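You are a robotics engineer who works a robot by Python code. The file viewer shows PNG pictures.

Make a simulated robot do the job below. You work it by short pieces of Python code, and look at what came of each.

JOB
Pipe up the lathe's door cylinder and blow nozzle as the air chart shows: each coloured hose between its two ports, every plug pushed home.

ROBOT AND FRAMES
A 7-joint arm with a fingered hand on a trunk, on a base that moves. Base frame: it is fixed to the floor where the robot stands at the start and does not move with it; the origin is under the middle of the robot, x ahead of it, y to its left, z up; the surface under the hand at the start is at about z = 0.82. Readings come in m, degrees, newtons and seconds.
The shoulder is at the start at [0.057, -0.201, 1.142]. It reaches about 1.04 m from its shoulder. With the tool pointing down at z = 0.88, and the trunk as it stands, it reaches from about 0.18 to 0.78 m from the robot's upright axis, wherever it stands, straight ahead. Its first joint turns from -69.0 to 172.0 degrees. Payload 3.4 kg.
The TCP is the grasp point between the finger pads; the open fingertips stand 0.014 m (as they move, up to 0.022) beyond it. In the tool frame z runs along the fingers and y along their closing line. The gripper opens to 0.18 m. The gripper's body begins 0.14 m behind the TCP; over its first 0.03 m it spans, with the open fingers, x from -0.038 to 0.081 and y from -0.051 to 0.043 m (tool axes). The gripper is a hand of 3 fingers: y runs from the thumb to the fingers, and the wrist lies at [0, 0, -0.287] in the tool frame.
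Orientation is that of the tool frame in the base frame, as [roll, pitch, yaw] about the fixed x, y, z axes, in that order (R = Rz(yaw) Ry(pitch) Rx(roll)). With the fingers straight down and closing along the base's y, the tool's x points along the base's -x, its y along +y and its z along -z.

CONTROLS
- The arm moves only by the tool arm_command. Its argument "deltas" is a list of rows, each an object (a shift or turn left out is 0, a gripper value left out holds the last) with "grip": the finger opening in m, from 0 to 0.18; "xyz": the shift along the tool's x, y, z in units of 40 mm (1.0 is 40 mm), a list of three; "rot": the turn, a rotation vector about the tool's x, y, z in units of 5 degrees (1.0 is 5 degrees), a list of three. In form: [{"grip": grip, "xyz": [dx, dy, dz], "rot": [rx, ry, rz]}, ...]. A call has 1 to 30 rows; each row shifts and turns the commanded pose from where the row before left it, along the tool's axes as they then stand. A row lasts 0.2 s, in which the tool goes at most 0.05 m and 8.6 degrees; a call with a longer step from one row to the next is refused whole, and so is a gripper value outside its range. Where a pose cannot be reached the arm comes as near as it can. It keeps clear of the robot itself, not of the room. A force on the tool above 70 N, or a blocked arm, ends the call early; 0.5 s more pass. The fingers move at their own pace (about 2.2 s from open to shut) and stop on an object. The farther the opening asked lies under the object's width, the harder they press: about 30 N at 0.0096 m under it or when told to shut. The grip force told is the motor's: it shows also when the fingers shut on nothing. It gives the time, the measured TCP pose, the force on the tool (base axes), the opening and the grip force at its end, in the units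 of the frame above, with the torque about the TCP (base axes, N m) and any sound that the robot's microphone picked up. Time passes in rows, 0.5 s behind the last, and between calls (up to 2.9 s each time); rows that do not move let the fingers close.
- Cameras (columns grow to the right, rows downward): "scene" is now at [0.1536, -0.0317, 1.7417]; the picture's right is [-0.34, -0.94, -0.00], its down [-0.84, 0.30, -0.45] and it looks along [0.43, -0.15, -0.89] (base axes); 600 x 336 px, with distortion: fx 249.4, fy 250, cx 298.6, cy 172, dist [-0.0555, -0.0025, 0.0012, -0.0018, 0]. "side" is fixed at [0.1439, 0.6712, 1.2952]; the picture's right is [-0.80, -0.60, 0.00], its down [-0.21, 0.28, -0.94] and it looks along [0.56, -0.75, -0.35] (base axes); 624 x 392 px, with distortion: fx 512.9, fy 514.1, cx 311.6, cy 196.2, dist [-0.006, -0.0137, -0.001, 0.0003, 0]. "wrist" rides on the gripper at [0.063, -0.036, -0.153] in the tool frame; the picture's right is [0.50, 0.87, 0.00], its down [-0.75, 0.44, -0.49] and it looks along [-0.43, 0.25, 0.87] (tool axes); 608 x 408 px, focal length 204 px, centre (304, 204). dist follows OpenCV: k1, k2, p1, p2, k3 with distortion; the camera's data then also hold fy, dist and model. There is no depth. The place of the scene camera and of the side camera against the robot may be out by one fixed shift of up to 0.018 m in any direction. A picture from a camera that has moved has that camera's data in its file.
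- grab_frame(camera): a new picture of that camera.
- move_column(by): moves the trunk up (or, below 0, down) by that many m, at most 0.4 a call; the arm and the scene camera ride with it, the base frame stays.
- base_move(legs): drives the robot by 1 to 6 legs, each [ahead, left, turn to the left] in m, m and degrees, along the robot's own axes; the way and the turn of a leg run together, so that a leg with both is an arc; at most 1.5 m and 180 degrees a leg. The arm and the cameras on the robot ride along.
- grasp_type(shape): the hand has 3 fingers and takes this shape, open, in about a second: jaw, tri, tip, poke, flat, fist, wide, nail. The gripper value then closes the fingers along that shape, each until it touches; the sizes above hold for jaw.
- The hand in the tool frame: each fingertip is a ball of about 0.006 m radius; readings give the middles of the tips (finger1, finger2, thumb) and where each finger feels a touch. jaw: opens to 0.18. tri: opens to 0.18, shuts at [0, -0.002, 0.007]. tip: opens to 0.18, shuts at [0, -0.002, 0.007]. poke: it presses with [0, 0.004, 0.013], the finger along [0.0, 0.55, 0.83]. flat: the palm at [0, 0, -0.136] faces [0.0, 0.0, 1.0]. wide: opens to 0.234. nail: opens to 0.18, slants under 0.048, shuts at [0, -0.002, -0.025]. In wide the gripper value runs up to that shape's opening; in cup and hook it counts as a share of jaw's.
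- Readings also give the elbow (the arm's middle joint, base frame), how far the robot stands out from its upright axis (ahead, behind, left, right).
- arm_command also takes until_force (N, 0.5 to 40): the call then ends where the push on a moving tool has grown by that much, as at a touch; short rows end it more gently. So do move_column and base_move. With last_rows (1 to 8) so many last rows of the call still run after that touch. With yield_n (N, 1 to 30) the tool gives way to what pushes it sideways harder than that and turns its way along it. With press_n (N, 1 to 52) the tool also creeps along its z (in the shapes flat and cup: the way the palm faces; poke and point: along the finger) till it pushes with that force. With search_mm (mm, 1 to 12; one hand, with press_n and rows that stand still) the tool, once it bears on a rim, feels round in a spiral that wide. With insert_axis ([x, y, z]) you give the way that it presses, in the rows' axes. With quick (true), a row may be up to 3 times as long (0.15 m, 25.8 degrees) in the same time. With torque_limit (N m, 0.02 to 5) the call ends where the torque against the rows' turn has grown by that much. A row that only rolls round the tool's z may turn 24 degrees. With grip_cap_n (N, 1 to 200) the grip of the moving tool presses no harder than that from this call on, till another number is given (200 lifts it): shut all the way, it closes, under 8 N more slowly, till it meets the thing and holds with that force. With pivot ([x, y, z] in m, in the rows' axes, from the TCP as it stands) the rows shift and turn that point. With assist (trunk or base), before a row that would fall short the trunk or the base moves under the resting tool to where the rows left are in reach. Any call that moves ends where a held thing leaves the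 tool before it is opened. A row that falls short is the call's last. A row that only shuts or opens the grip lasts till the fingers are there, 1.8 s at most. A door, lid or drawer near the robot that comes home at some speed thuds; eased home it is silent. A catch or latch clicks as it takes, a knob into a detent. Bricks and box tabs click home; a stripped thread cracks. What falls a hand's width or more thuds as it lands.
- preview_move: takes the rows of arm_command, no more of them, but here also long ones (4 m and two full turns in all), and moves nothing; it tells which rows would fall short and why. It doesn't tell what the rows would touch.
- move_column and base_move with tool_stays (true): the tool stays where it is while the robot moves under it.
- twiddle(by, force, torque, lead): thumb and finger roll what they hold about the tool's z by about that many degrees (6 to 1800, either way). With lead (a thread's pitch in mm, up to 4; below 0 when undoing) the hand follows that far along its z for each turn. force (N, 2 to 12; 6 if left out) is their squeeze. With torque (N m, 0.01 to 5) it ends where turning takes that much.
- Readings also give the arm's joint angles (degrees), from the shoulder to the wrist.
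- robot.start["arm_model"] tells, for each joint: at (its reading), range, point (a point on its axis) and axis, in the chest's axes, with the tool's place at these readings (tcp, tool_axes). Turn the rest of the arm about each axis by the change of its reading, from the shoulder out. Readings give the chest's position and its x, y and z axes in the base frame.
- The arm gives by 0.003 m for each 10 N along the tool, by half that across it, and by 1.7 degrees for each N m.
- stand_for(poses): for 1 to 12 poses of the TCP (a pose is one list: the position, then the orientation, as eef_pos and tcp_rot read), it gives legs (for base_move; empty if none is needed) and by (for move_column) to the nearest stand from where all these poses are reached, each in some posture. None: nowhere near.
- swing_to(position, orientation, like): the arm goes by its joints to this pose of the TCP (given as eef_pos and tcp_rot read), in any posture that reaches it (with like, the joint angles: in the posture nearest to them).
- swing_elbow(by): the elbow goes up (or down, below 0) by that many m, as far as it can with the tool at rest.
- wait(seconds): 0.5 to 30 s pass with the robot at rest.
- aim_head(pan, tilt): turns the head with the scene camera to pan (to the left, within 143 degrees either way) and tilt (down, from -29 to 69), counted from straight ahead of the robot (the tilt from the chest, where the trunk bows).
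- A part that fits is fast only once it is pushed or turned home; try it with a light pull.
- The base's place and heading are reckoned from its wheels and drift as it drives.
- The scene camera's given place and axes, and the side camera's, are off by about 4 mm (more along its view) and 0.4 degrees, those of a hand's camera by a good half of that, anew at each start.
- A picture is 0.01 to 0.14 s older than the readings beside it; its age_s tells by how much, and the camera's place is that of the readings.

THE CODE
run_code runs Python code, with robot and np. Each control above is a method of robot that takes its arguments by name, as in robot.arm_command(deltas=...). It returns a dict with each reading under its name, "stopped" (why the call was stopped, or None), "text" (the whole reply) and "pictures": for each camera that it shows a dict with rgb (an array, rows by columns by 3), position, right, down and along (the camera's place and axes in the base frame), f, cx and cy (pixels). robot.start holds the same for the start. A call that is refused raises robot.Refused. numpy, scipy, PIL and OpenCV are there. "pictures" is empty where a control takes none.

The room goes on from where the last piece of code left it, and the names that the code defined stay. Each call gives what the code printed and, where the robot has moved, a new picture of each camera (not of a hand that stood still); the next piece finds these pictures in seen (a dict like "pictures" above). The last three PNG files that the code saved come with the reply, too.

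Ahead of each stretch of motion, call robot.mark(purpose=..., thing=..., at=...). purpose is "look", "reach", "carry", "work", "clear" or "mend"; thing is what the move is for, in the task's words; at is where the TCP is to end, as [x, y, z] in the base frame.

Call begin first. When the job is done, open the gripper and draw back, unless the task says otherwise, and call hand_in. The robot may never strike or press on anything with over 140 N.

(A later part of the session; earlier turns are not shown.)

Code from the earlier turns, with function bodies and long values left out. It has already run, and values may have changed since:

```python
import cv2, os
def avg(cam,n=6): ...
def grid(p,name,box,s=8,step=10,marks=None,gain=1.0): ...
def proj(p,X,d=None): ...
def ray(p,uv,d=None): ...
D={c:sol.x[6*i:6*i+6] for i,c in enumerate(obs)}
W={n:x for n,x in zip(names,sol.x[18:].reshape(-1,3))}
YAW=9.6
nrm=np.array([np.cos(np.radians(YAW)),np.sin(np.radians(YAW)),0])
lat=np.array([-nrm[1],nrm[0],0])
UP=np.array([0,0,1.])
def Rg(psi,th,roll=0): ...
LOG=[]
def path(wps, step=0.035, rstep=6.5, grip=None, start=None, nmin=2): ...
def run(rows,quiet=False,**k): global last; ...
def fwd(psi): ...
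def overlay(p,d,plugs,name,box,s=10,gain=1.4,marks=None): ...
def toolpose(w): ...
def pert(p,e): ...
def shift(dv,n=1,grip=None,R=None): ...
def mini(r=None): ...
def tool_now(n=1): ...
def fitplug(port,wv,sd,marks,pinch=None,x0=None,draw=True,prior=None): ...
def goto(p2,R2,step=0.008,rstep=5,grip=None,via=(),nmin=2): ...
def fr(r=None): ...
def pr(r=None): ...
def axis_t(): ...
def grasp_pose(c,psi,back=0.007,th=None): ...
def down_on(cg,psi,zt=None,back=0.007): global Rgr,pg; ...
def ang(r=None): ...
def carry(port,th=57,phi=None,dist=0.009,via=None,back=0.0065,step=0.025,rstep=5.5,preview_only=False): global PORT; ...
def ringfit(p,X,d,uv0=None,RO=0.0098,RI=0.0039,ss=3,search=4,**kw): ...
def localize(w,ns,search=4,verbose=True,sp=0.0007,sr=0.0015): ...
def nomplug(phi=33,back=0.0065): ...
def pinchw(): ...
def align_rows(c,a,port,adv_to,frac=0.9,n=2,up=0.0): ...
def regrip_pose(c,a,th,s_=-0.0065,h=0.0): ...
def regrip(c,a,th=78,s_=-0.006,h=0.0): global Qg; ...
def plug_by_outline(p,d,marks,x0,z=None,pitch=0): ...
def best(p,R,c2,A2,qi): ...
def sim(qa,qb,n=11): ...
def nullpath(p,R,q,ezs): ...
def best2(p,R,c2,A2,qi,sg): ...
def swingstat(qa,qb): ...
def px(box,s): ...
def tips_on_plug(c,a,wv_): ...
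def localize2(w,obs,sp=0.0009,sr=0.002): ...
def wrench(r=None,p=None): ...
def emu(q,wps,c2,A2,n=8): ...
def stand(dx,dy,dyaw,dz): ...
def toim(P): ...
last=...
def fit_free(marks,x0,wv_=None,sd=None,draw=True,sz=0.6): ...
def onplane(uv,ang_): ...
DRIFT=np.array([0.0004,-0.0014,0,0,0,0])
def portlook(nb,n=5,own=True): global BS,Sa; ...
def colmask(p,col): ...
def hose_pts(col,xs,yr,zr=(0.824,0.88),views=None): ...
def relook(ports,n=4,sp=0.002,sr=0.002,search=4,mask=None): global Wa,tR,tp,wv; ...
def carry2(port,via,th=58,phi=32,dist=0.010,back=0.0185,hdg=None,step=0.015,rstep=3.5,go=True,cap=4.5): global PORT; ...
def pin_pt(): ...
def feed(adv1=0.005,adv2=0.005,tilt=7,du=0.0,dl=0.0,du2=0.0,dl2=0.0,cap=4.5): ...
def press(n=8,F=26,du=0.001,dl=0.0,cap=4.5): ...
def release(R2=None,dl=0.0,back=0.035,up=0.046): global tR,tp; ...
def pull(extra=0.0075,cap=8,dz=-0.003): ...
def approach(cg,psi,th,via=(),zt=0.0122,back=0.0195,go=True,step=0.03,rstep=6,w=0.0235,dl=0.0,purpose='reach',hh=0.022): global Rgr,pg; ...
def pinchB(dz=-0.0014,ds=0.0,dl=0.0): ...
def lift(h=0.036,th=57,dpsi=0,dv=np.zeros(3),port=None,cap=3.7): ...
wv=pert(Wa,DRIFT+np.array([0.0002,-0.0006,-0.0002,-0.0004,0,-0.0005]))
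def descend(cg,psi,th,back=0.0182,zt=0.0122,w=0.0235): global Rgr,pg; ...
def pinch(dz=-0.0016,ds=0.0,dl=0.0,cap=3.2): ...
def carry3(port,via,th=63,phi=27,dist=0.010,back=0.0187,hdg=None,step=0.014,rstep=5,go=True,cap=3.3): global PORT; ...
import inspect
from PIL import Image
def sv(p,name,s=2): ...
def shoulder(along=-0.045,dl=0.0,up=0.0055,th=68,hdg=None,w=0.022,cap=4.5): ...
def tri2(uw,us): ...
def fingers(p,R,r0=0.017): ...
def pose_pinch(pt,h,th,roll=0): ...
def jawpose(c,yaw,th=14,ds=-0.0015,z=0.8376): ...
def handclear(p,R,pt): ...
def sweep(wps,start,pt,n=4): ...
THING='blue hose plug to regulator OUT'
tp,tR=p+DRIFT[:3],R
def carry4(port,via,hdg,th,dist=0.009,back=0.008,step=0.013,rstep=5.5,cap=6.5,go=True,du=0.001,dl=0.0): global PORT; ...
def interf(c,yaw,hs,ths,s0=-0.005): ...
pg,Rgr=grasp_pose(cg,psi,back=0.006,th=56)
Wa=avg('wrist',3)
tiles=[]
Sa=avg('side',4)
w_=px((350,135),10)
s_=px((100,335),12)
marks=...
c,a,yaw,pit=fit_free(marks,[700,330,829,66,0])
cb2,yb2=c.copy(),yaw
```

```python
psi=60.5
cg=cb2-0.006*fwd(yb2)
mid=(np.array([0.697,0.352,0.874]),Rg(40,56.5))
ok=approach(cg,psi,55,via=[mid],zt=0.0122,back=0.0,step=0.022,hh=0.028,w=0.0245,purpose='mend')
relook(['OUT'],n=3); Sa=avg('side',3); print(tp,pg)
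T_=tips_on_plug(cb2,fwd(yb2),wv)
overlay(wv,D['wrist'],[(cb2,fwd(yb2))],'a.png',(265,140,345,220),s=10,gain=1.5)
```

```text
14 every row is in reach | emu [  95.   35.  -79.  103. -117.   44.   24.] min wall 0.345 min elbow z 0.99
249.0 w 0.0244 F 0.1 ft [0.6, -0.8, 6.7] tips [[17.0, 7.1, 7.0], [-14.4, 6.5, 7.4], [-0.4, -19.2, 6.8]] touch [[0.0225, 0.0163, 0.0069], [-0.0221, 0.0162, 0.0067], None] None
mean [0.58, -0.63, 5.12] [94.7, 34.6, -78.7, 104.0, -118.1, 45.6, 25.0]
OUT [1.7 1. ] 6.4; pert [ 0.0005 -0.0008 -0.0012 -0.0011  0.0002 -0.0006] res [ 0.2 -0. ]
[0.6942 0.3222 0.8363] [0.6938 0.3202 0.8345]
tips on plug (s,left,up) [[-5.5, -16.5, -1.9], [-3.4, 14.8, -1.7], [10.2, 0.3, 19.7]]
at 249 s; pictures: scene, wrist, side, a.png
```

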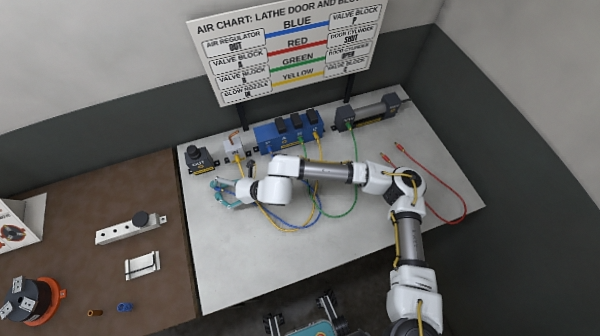

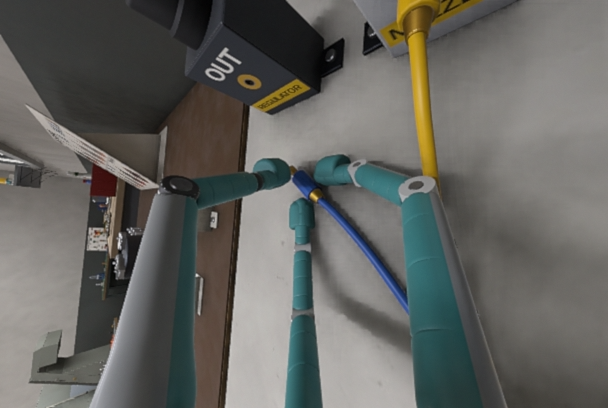

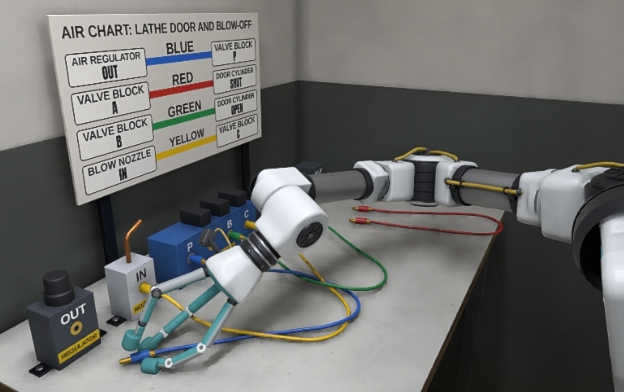

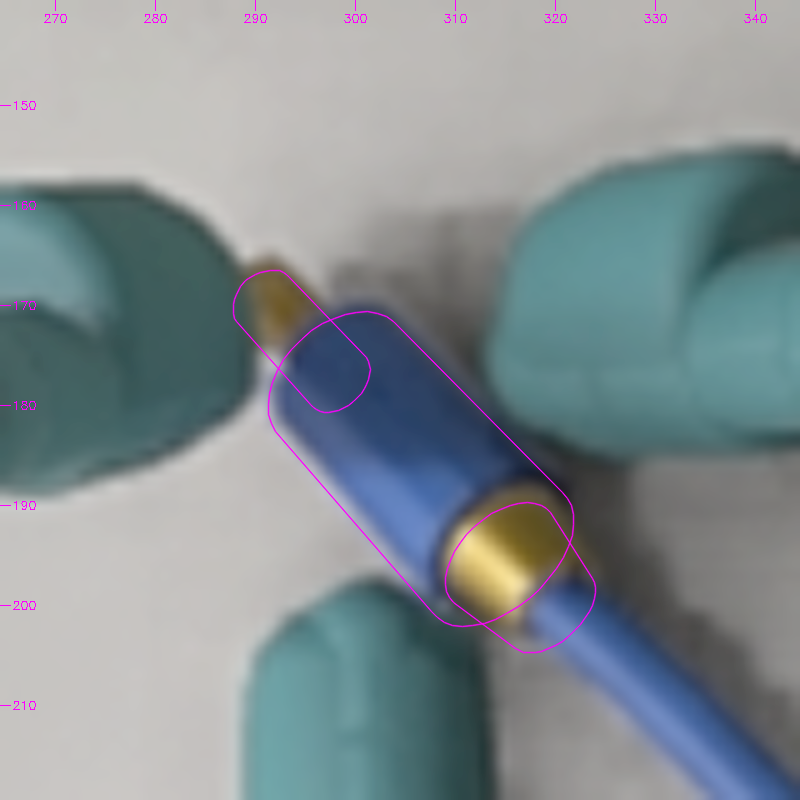

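```python
run(shift(-0.001*UP,1,grip=0.012)+[{},{},{}],quiet=True,grip_cap_n=6); mini(); print(last.get('mean force'))
Wa=avg('wrist',3); grid(Wa,'a.png',(270,140,350,220),s=10,step=5,gain=1.6)
Sa=avg('side',3); grid(Sa,'b.png',(110,330,180,380),s=12,step=5,gain=1.3)
```

```text
250.3 w 0.0154 F 6.3 ft [1.2, 0.0, 3.8] tips [[11.9, 4.1, 7.0], [-11.5, 3.2, 5.8], [-0.1, -10.3, 5.6]] touch [[0.0069, 0.0041, 0.0071], [-0.0067, 0.003, 0.0051], [-0.0005, -0.0069, 0.0082]] None
[0.28, 0.22, 2.55]
at 250 s; pictures: scene, wrist, side, a.png, b.png
```

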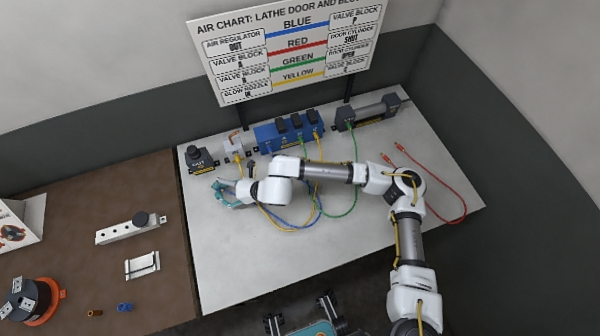

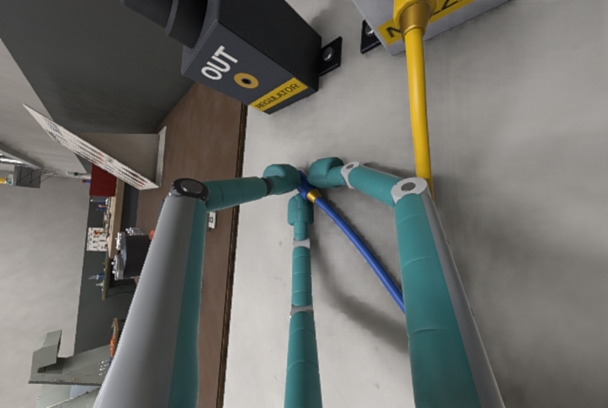

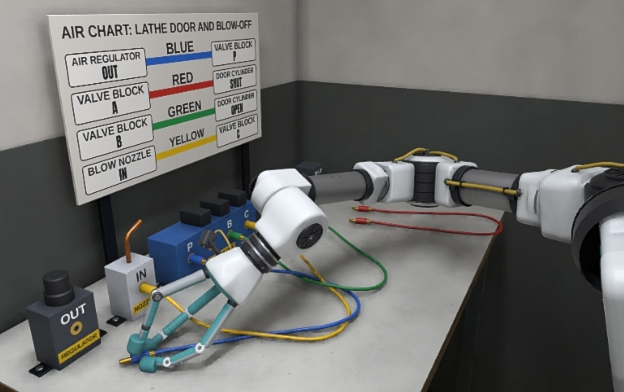

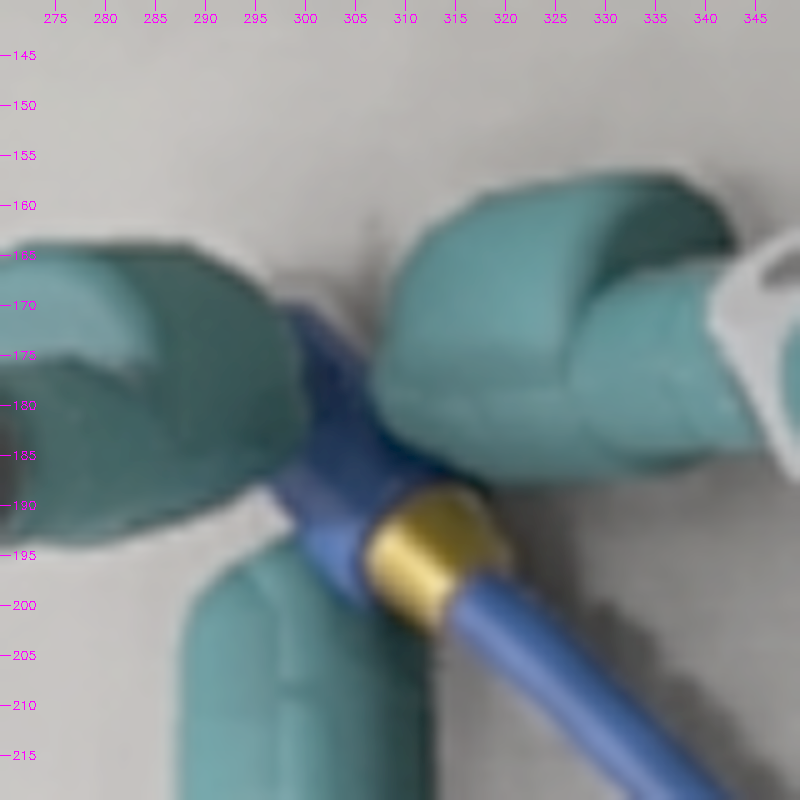

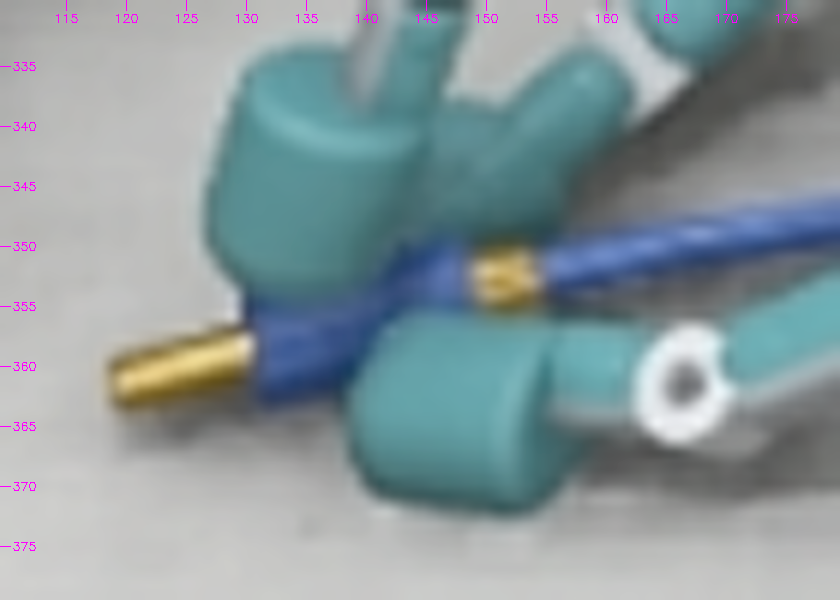

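```python
R2=Rg(YAW-12,57); tgt=W['OUT']-(0.007+0.006+0.028)*nrm-R2@np.array([0,0.004,0.007])+0.0015*UP-0.002*lat
p,R,_=tool_now(); p=p+DRIFT[:3]
wps=[(p+0.010*UP+0.002*fwd(psi),R),(np.array([0.701,0.347,0.861]),Rg(41,56)),(np.array([0.712,0.363,0.874]),Rg(16,56.5)),(tgt,R2)]
rows=path(wps,step=0.018,rstep=7.6,start=(p,R))
t=robot.preview_move(deltas=rows)['text']; print(len(rows),tgt,t.split('\n')[0]); print([ (round(np.linalg.norm(r['xyz'])*40,1),round(np.linalg.norm(r['rot'])*5,1)) for r in rows])
if t.startswith('every'):
    rows=[{'grip':0.002}]+rows
    robot.mark(purpose='carry',thing=THING,at=[float(v) for v in tgt])
    run(rows,quiet=True,grip_cap_n=3.5); mini(); print(fr(),last['torque'],last['joint angles'])
    portlook([],n=4)
```

```text
10 [0.7301 0.3673 0.8787] every row is in reach
[(np.float64(9.9), np.float64(0.0)), (np.float64(11.5), np.float64(7.3)), (np.float64(12.4), np.float64(7.5)), (np.float64(9.4), np.float64(7.5)), (np.float64(7.8), np.float64(7.5)), (np.float64(6.9), np.float64(7.5)), (np.float64(6.0), np.float64(7.5)), (np.float64(6.8), np.float64(7.5)), (np.float64(8.3), np.float64(7.5)), (np.float64(4.0), np.float64(3.4))]
253.1 w 0.0114 F 3.5 ft [0.2, -0.4, 0.3] tips [[11.8, 4.3, 8.1], [-12.0, 5.0, 6.8], [0.3, -9.3, 6.1]] touch [[0.0082, 0.0052, 0.0058], [-0.0067, 0.0039, 0.008], [-0.0012, -0.0052, 0.0093]] None
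[ 0.1 -0.4  0.3] [0.0, 0.02, -0.01] [107.5, -3.8, -85.1, 83.7, -145.9, 100.9, 91.4]
OUT unusable; TCP from port [-43.7  -1.7   8.8] ring px wrist [283.9 173.1] side [ 75.9 327.7]
side box (65, 314, 111, 344, 17)
at 254 s; pictures: scene, wrist, side, a.png, b.png
```

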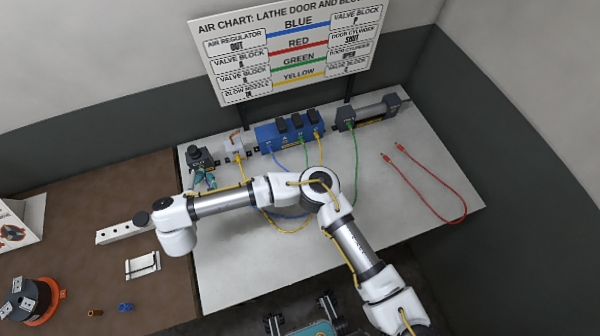

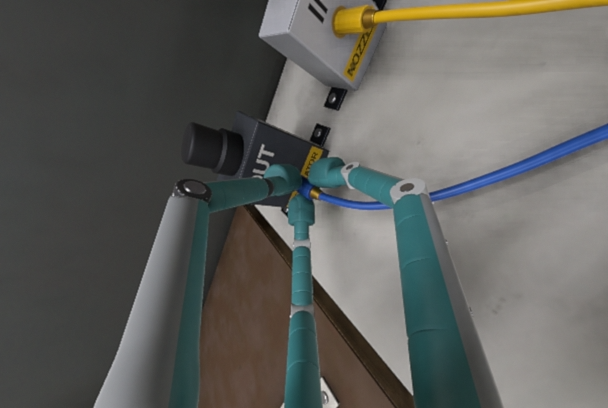

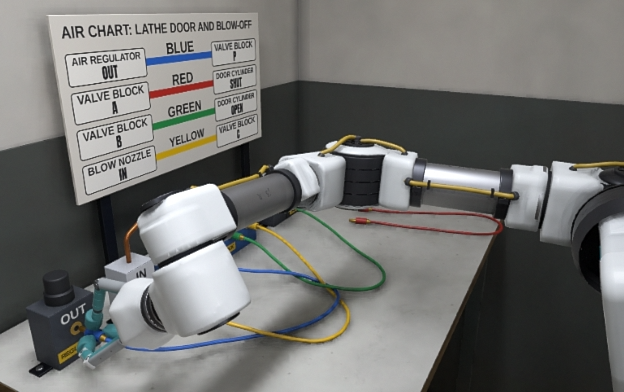

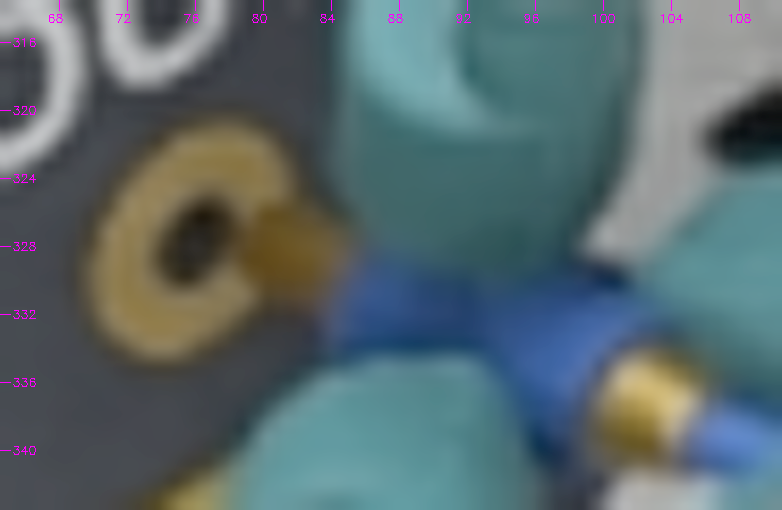

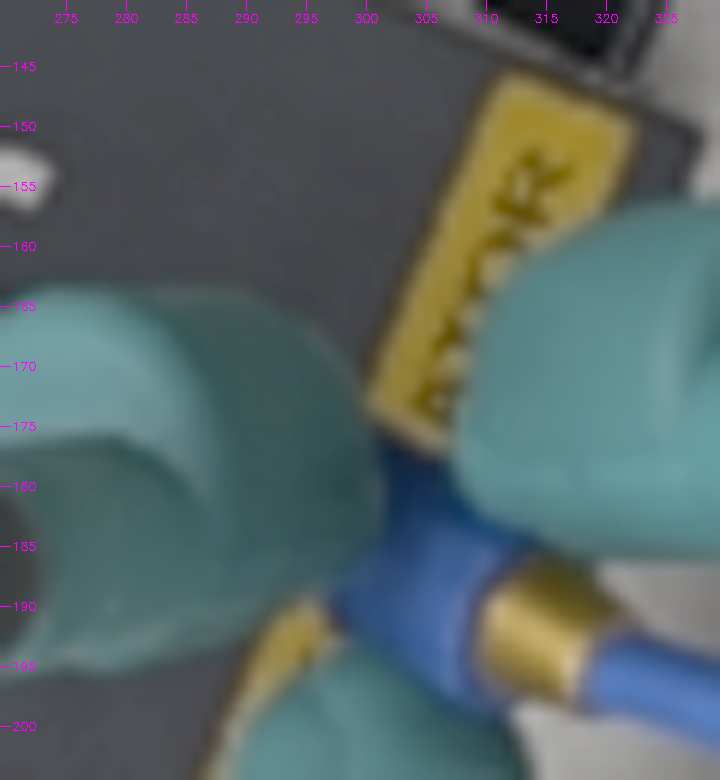

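```python
S0=robot.start['pictures']['side']
grid(S0,'a.png',(50,310,110,375),s=14,step=5,gain=1.2)
grid(Wa,'b.png',(235,80,355,225),s=7,step=10,gain=1.4)
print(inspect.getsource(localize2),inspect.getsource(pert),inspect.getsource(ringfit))
print(S0['position'],Sa['position'])
```

```text
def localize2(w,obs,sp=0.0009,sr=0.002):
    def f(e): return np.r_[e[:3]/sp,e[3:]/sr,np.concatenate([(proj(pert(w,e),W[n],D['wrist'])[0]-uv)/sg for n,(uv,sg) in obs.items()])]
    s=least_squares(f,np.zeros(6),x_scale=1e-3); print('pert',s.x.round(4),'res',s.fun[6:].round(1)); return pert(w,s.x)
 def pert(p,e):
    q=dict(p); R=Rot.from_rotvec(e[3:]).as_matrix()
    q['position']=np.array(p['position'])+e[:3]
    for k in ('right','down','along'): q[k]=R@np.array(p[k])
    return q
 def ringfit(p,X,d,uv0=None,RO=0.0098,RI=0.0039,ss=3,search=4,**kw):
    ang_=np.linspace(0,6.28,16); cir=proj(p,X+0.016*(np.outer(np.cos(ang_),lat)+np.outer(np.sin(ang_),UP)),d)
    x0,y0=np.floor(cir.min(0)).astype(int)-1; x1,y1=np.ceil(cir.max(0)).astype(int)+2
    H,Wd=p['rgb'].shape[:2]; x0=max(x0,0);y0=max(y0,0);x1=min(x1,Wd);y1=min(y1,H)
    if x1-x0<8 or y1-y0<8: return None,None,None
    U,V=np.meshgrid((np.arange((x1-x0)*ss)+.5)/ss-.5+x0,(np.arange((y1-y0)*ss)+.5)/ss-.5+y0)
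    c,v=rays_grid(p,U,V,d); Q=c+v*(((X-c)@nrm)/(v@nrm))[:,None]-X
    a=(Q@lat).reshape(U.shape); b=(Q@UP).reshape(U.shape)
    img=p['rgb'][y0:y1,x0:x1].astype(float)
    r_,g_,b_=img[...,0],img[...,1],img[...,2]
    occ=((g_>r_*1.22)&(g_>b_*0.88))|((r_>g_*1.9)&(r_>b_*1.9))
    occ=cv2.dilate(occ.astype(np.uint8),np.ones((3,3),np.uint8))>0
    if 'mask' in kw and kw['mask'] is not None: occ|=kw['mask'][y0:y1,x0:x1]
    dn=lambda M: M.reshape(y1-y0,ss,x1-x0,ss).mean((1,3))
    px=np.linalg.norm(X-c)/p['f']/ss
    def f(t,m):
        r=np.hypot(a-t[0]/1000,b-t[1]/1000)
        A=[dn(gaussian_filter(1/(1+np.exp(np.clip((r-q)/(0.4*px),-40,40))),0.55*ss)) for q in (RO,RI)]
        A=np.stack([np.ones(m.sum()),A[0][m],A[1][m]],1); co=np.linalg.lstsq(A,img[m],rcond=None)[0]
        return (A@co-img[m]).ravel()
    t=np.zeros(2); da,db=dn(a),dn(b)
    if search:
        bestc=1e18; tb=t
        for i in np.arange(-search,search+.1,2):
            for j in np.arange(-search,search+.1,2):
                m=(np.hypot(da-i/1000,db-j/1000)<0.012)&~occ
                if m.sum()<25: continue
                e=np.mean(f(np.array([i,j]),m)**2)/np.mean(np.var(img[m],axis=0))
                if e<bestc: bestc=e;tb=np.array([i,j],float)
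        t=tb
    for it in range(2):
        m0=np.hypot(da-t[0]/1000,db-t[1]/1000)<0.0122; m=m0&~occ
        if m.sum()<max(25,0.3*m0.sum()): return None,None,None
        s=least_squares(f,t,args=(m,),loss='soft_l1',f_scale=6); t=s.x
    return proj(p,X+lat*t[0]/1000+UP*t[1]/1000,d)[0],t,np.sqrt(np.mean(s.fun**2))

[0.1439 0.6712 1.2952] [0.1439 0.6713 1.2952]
at 254 s; pictures: a.png, b.png
```

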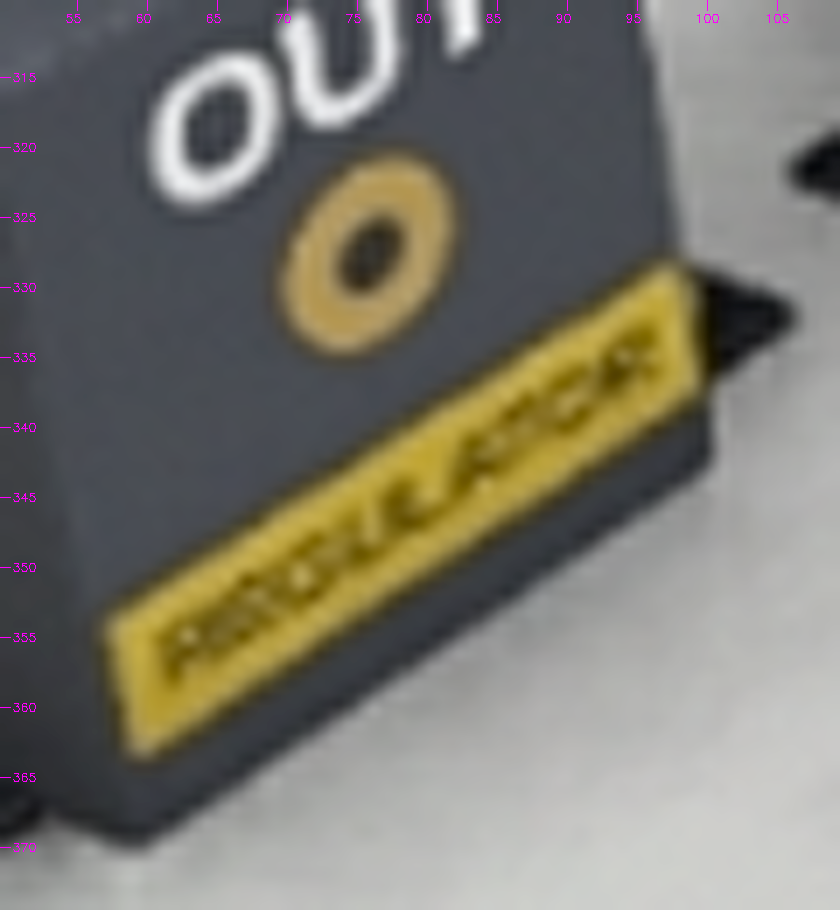

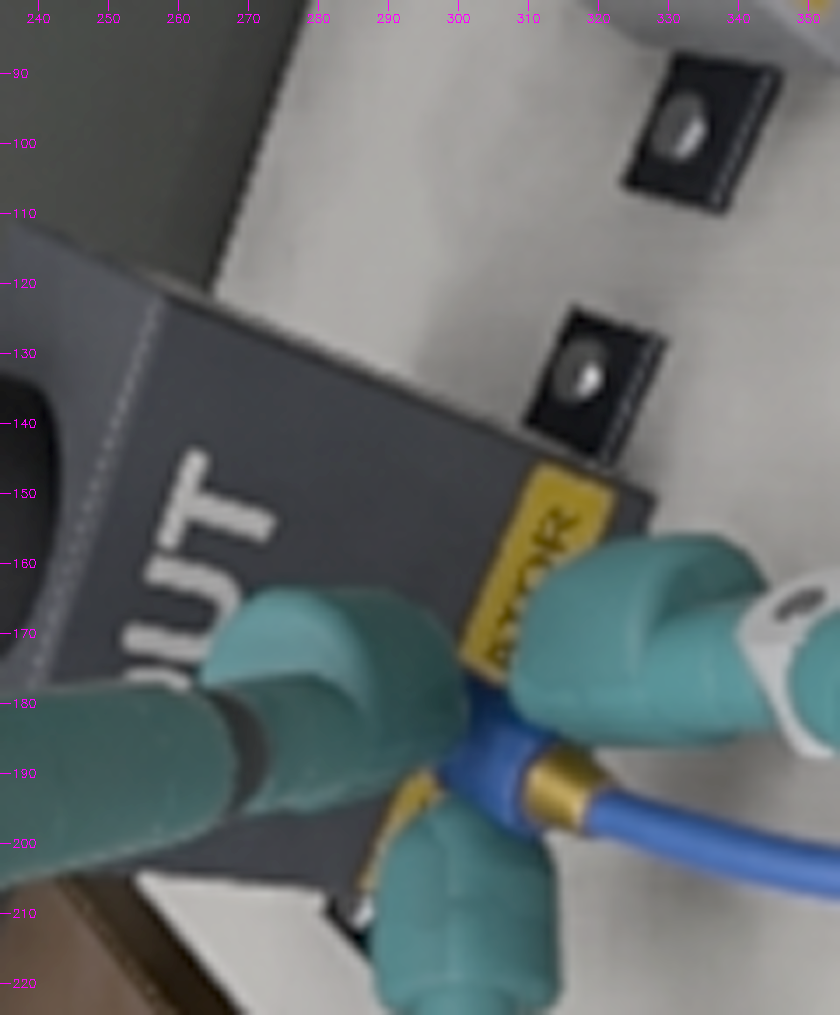

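```python
s0=px((50,310),14); w0_=px((235,80),7)
def onface(uv):
    c_,v=ray(Sa,uv,D['side']); return c_+v*((W['OUT']-c_)@nrm)/(v@nrm)
LM={}
for n_,uv in [('TR',(682,256)),('BR',(702,393)),('TL',(101,622)),('BL',(130,765)),('T',(465,55)),('FB',(713,462)),('ring',(368,255))]:
    LM[n_]=onface(s0(*uv)); d=LM[n_]-W['OUT']; print(n_,round(d@lat*1000,1),round(d[2]*1000,1))
for k in LM: W['_'+k]=LM[k]
wv0=pert(Wa,DRIFT)
obs={'_TR':(np.array(w0_(538,458)),0.6),'_BR':(np.array(w0_(617,488)),0.6),'_TL':(np.array(w0_(359,886)),0.8),'_T':(np.array(w0_(273,526)),0.7)}
for k in obs: print(k,(obs[k][0]-proj(wv0,W[k],D['wrist'])[0]).round(1))
wv=localize2(wv0,obs,sp=0.001,sr=0.002); tp,tR=toolpose(wv)
for k in LM: del W['_'+k]
d=tp-W['OUT']; print((np.array([d@nrm,d@lat,d[2]])*1000).round(1))
w_=px((270,140),12); s_=px(BS[:2],BS[4])
marks=[('w','body',w_(335,610),0.6),('w','body',w_(455,705),0.6),('w','body',w_(500,528),0.7),('w','fer',w_(545,705),0.5),('w','fer',w_(605,590),0.5),('w','pt',w_(610,668),-20,0.8),
('s','pin',s_(305,203),0.5),('s','pin',s_(290,300),0.5),('s','pt',s_(262,248),28,0.8),('s','pt',s_(655,408),-16.5,0.6),('s','body',s_(590,283),0.6),('s','body',s_(560,455),0.7),('s','body',s_(330,345),0.7)]
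x,c,a=fitplug('OUT',wv,Sa,marks,pinch=pin_pt(),x0=[-7,0,0,3,0])
```

```text
TR -35.8 -21.7
BR -35.6 -38.9
TL 35.5 -21.2
BL 35.5 -38.3
T -14.4 15.4
FB -35.6 -47.7
ring 0.2 0.1
_TR [-2.7  0.5]
_BR [-2.7 -0.2]
_TL [-1.8 -0.4]
_T [-2.6 -0.6]
pert [-0.0012 -0.0009 -0.0013 -0.0008  0.0015 -0.0004] res [ 0.7 -0.9  0.7  0.2 -0.4  0.3  0.1  0.7]
[-45.2  -2.5   7.3]
tip along,left,up [mm], yaw,pitch [-6.9 -1.3  1.9  3.2  5. ] +- [0.6 0.9 1.  1.3 1.5] res [ 0.2  0.3 -1.9  0.2 -4.  -1.4  0.2 -1.5 -0.2  0.8  0.5 -0.1 -0.8  1.2  0.5 -0.5 -1.2  0.3 -0.1  0.   0.8]
pinch along plug -6.6
at 254 s; pictures: a.png, b.png
```

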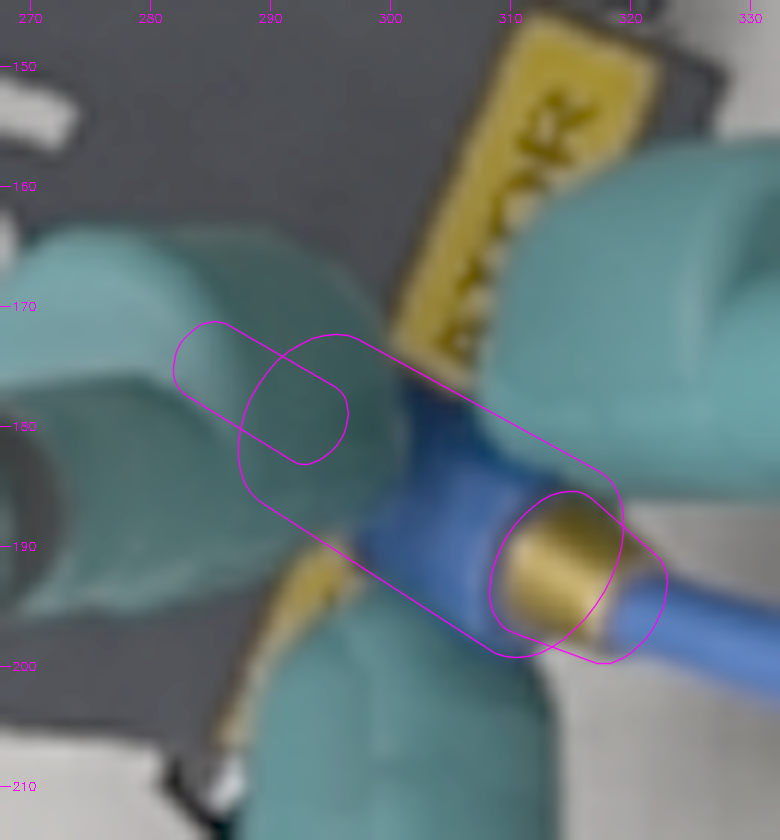

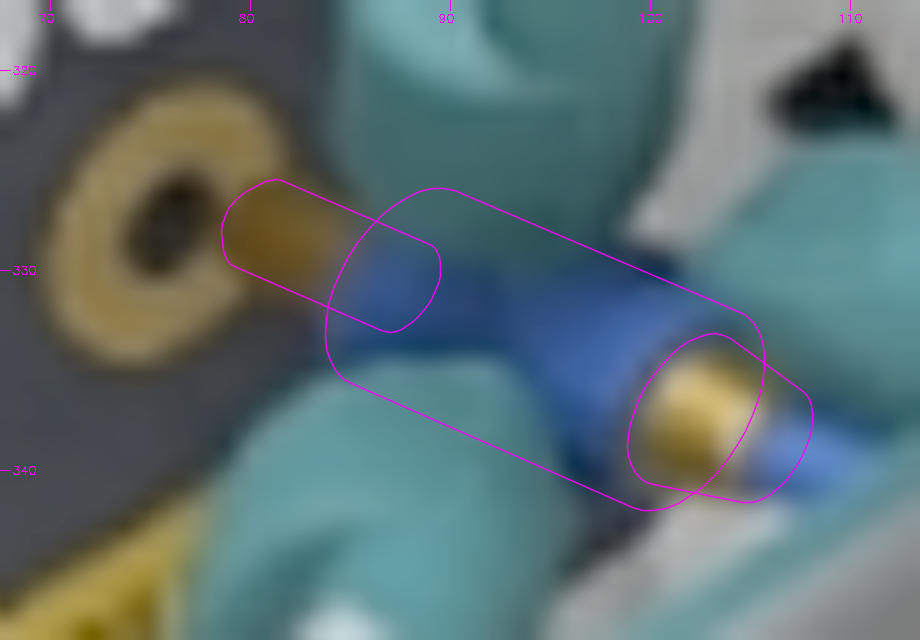

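```python
marks=[('w','body',w_(328,608),0.7),('w','body',w_(450,703),0.6),('w','body',w_(385,428),0.7),('w','body',w_(440,458),0.7),('w','fer',w_(545,703),0.5),('w','fer',w_(605,590),0.5),('w','pt',w_(610,668),-20,0.8),
('s','pin',s_(305,203),0.5),('s','pin',s_(290,303),0.5),('s','pin',s_(345,232),0.6),('s','pt',s_(264,250),28,0.8),('s','pt',s_(655,408),-16.5,0.6),('s','body',s_(590,280),0.6),('s','body',s_(560,462),0.7),('s','body',s_(330,345),0.7)]
x,c,a=fitplug('OUT',wv,Sa,marks,pinch=pin_pt(),x0=[-7,0,0,3,0])
x2,_,_=fitplug('OUT',wv,Sa,marks,pinch=None,x0=[-7,0,0,3,0],draw=False)
x3,_,_=fitplug('OUT',wv,Sa,[m for m in marks if m[0]=='s'],pinch=pin_pt(),x0=[-7,0,0,3,0],draw=False)
grid(Sa,'c.png',(68,318,94,340),s=32,step=2,gain=1.7,marks=proj(Sa,[W['OUT']-k*0.005*nrm for k in range(5)],D['side']))
```

```text
tip along,left,up [mm], yaw,pitch [-6.8 -1.3  1.7  3.4  4.9] +- [0.6 0.4 0.7 0.7 1.2] res [ 0.2  0.3 -1.2  0.7 -0.4 -0.5 -1.2 -0.3 -1.4 -0.5  1.   0.6 -0.3 -0.3 -0.9  1.3  0.5 -0.3 -0.6  0.3 -0.1  0.2  1. ]
pinch along plug -6.7
tip along,left,up [mm], yaw,pitch [-6.7 -1.4  1.6  3.3  5. ] +- [0.6 0.4 0.6 0.7 1.1] res [ 0.2  0.3 -1.   0.8 -0.5 -0.6 -1.1 -0.4 -1.3 -0.6  1.1  0.5 -0.2 -0.3 -0.8  1.2  0.7 -0.1 -0.8  0.2]
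tip along,left,up [mm], yaw,pitch [-6.2 -2.3  0.7  1.   2.2] +- [1.1 1.2 1.3 1.8 2. ] res [ 0.1  0.1  1.   0.6 -0.3  0.2 -0.6  0.  -0.1 -0.4 -0.5  0.1  0.1 -0.3  0.3]
pinch along plug -7.2
at 254 s; pictures: a.png, b.png, c.png
```

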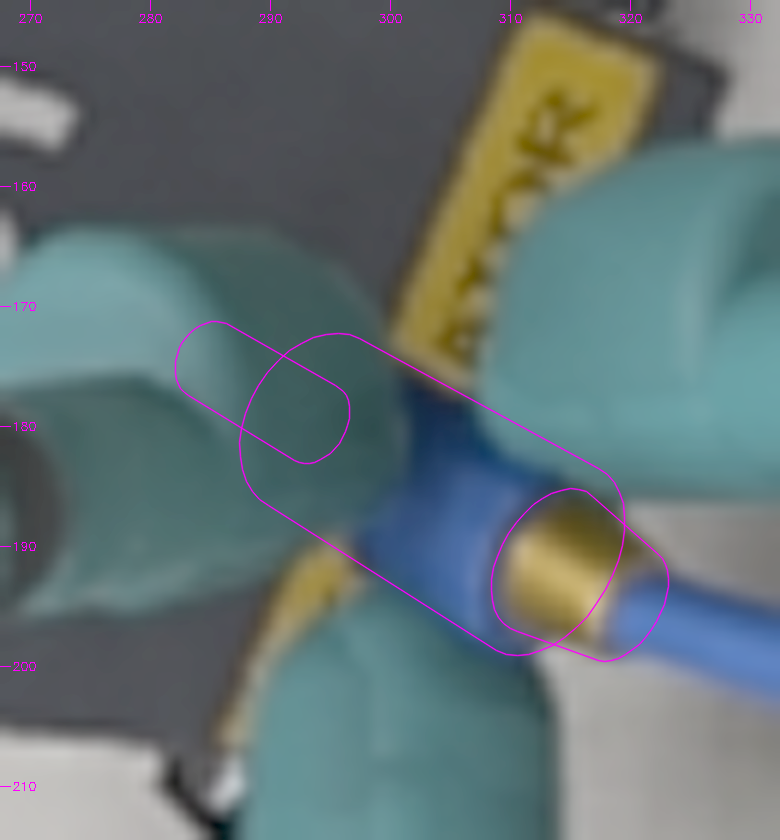

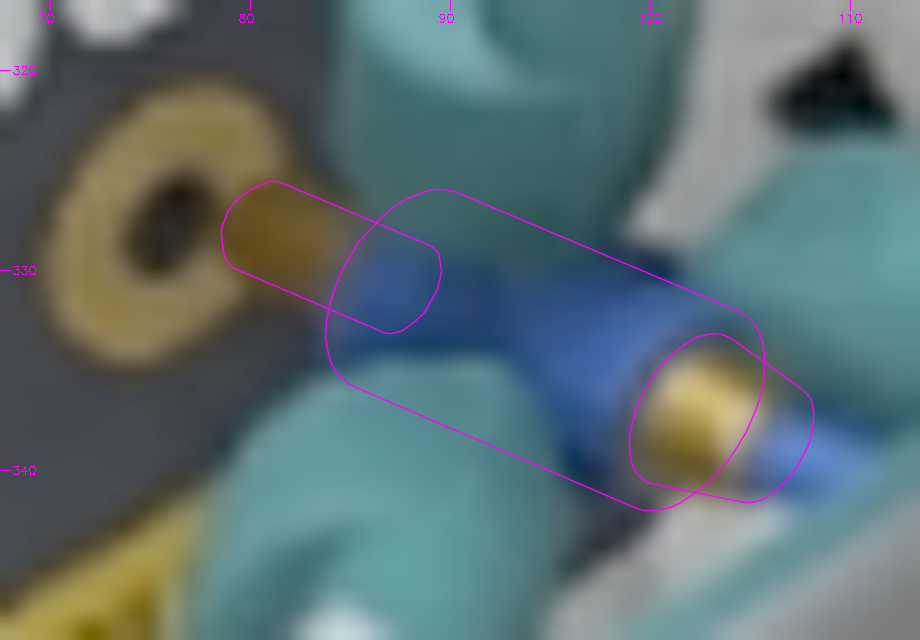

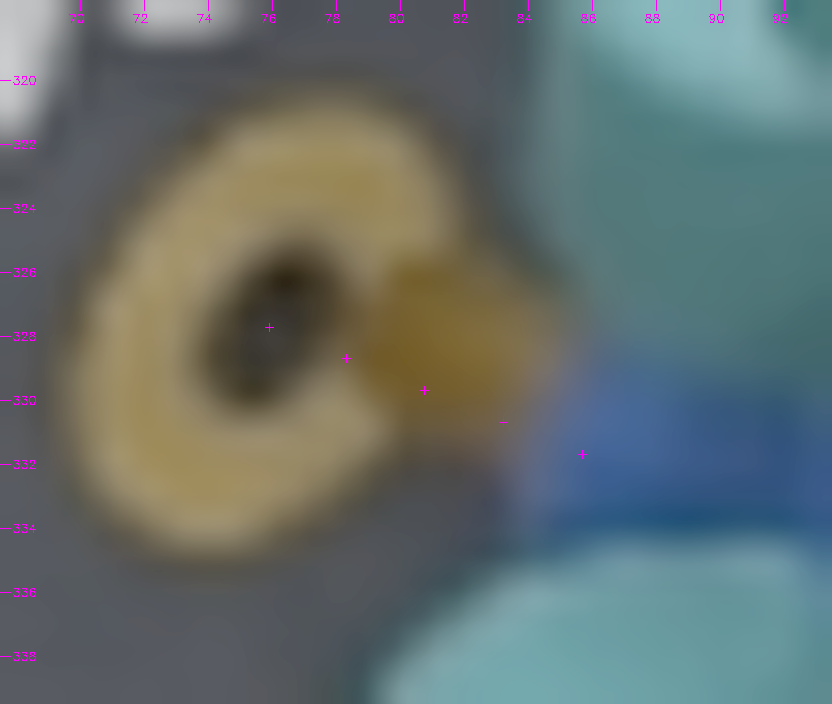

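```python
robot.mark(purpose='work',thing='push home: '+THING,at=[float(v) for v in tp+0.017*nrm])
rows=shift(0.0035*nrm+0.0013*lat-0.0010*UP,1)+shift(0.0045*nrm,1)+shift(0.0095*nrm+0.001*lat+0.0006*UP,3)+[{}]
run(rows,quiet=True,grip_cap_n=4.2,until_force=6); mini(); print(fr(),pr(),wrench())
portlook([],n=2,own=False)
```

```text
255.7 w 0.0093 F 4.3 ft [0.8, 0.8, -0.5] tips [[6.1, 1.7, 5.3], [-5.0, 2.9, 4.6], [0.1, -6.5, 5.1]] touch None stopped in row 6: the held thing left the tool; the commanded pose is now the measured one
[ 0.9  0.7 -0.5] [-28.1   2.1   6.5] (array([ 0.9,  0.7, -0.5]), array([  6.,   0., -30.]))
TCP from port [-27.9   0.1   9. ] ring px wrist [293.3 177.9] side [ 75.9 327.7]
side box (65, 314, 111, 344, 17)
at 256 s; pictures: scene, wrist, side, a.png, b.png
```

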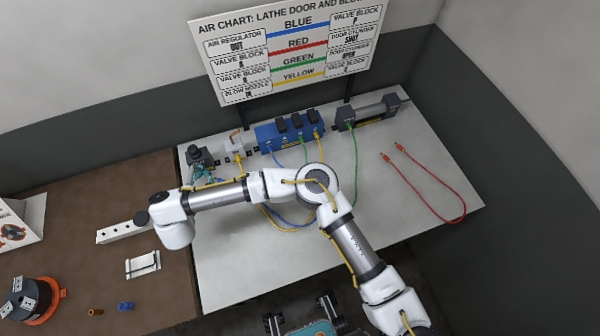

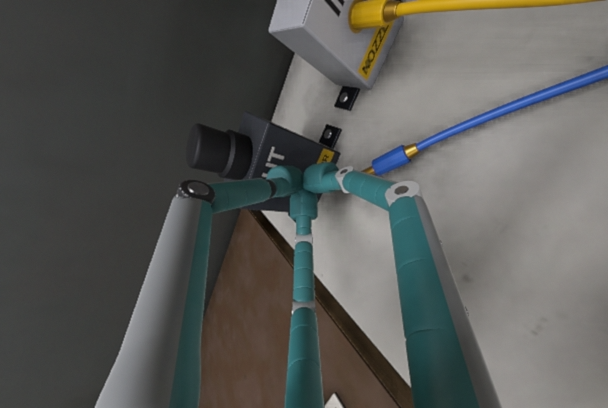

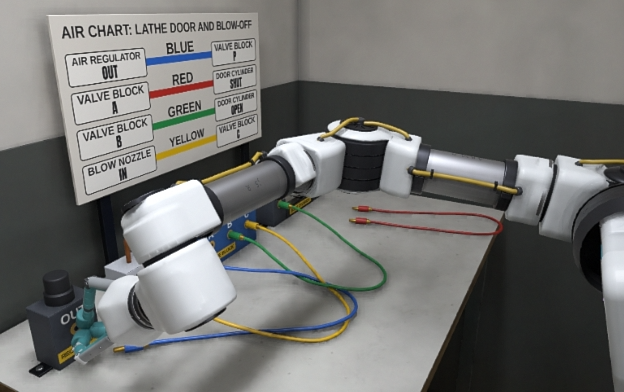

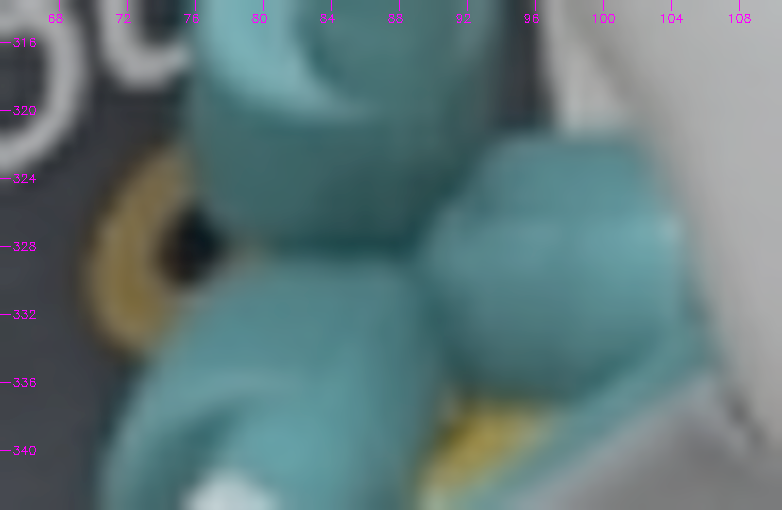

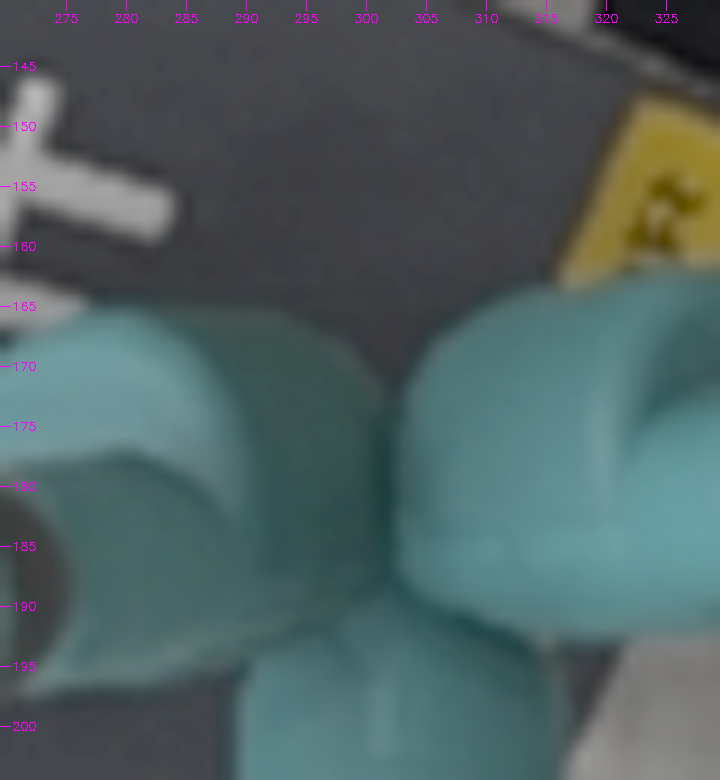

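```python
relook([],n=4); Sa=avg('side',4)
grid(Wa,'a.png',(350,130,440,190),s=10,step=5,gain=1.2)
grid(Sa,'b.png',(95,328,165,368),s=12,step=5,gain=1.2)
grid(S0,'c.png',(15,260,115,380),s=8,step=5,gain=1.4)
```

```text
at 256 s; pictures: a.png, b.png, c.png
```

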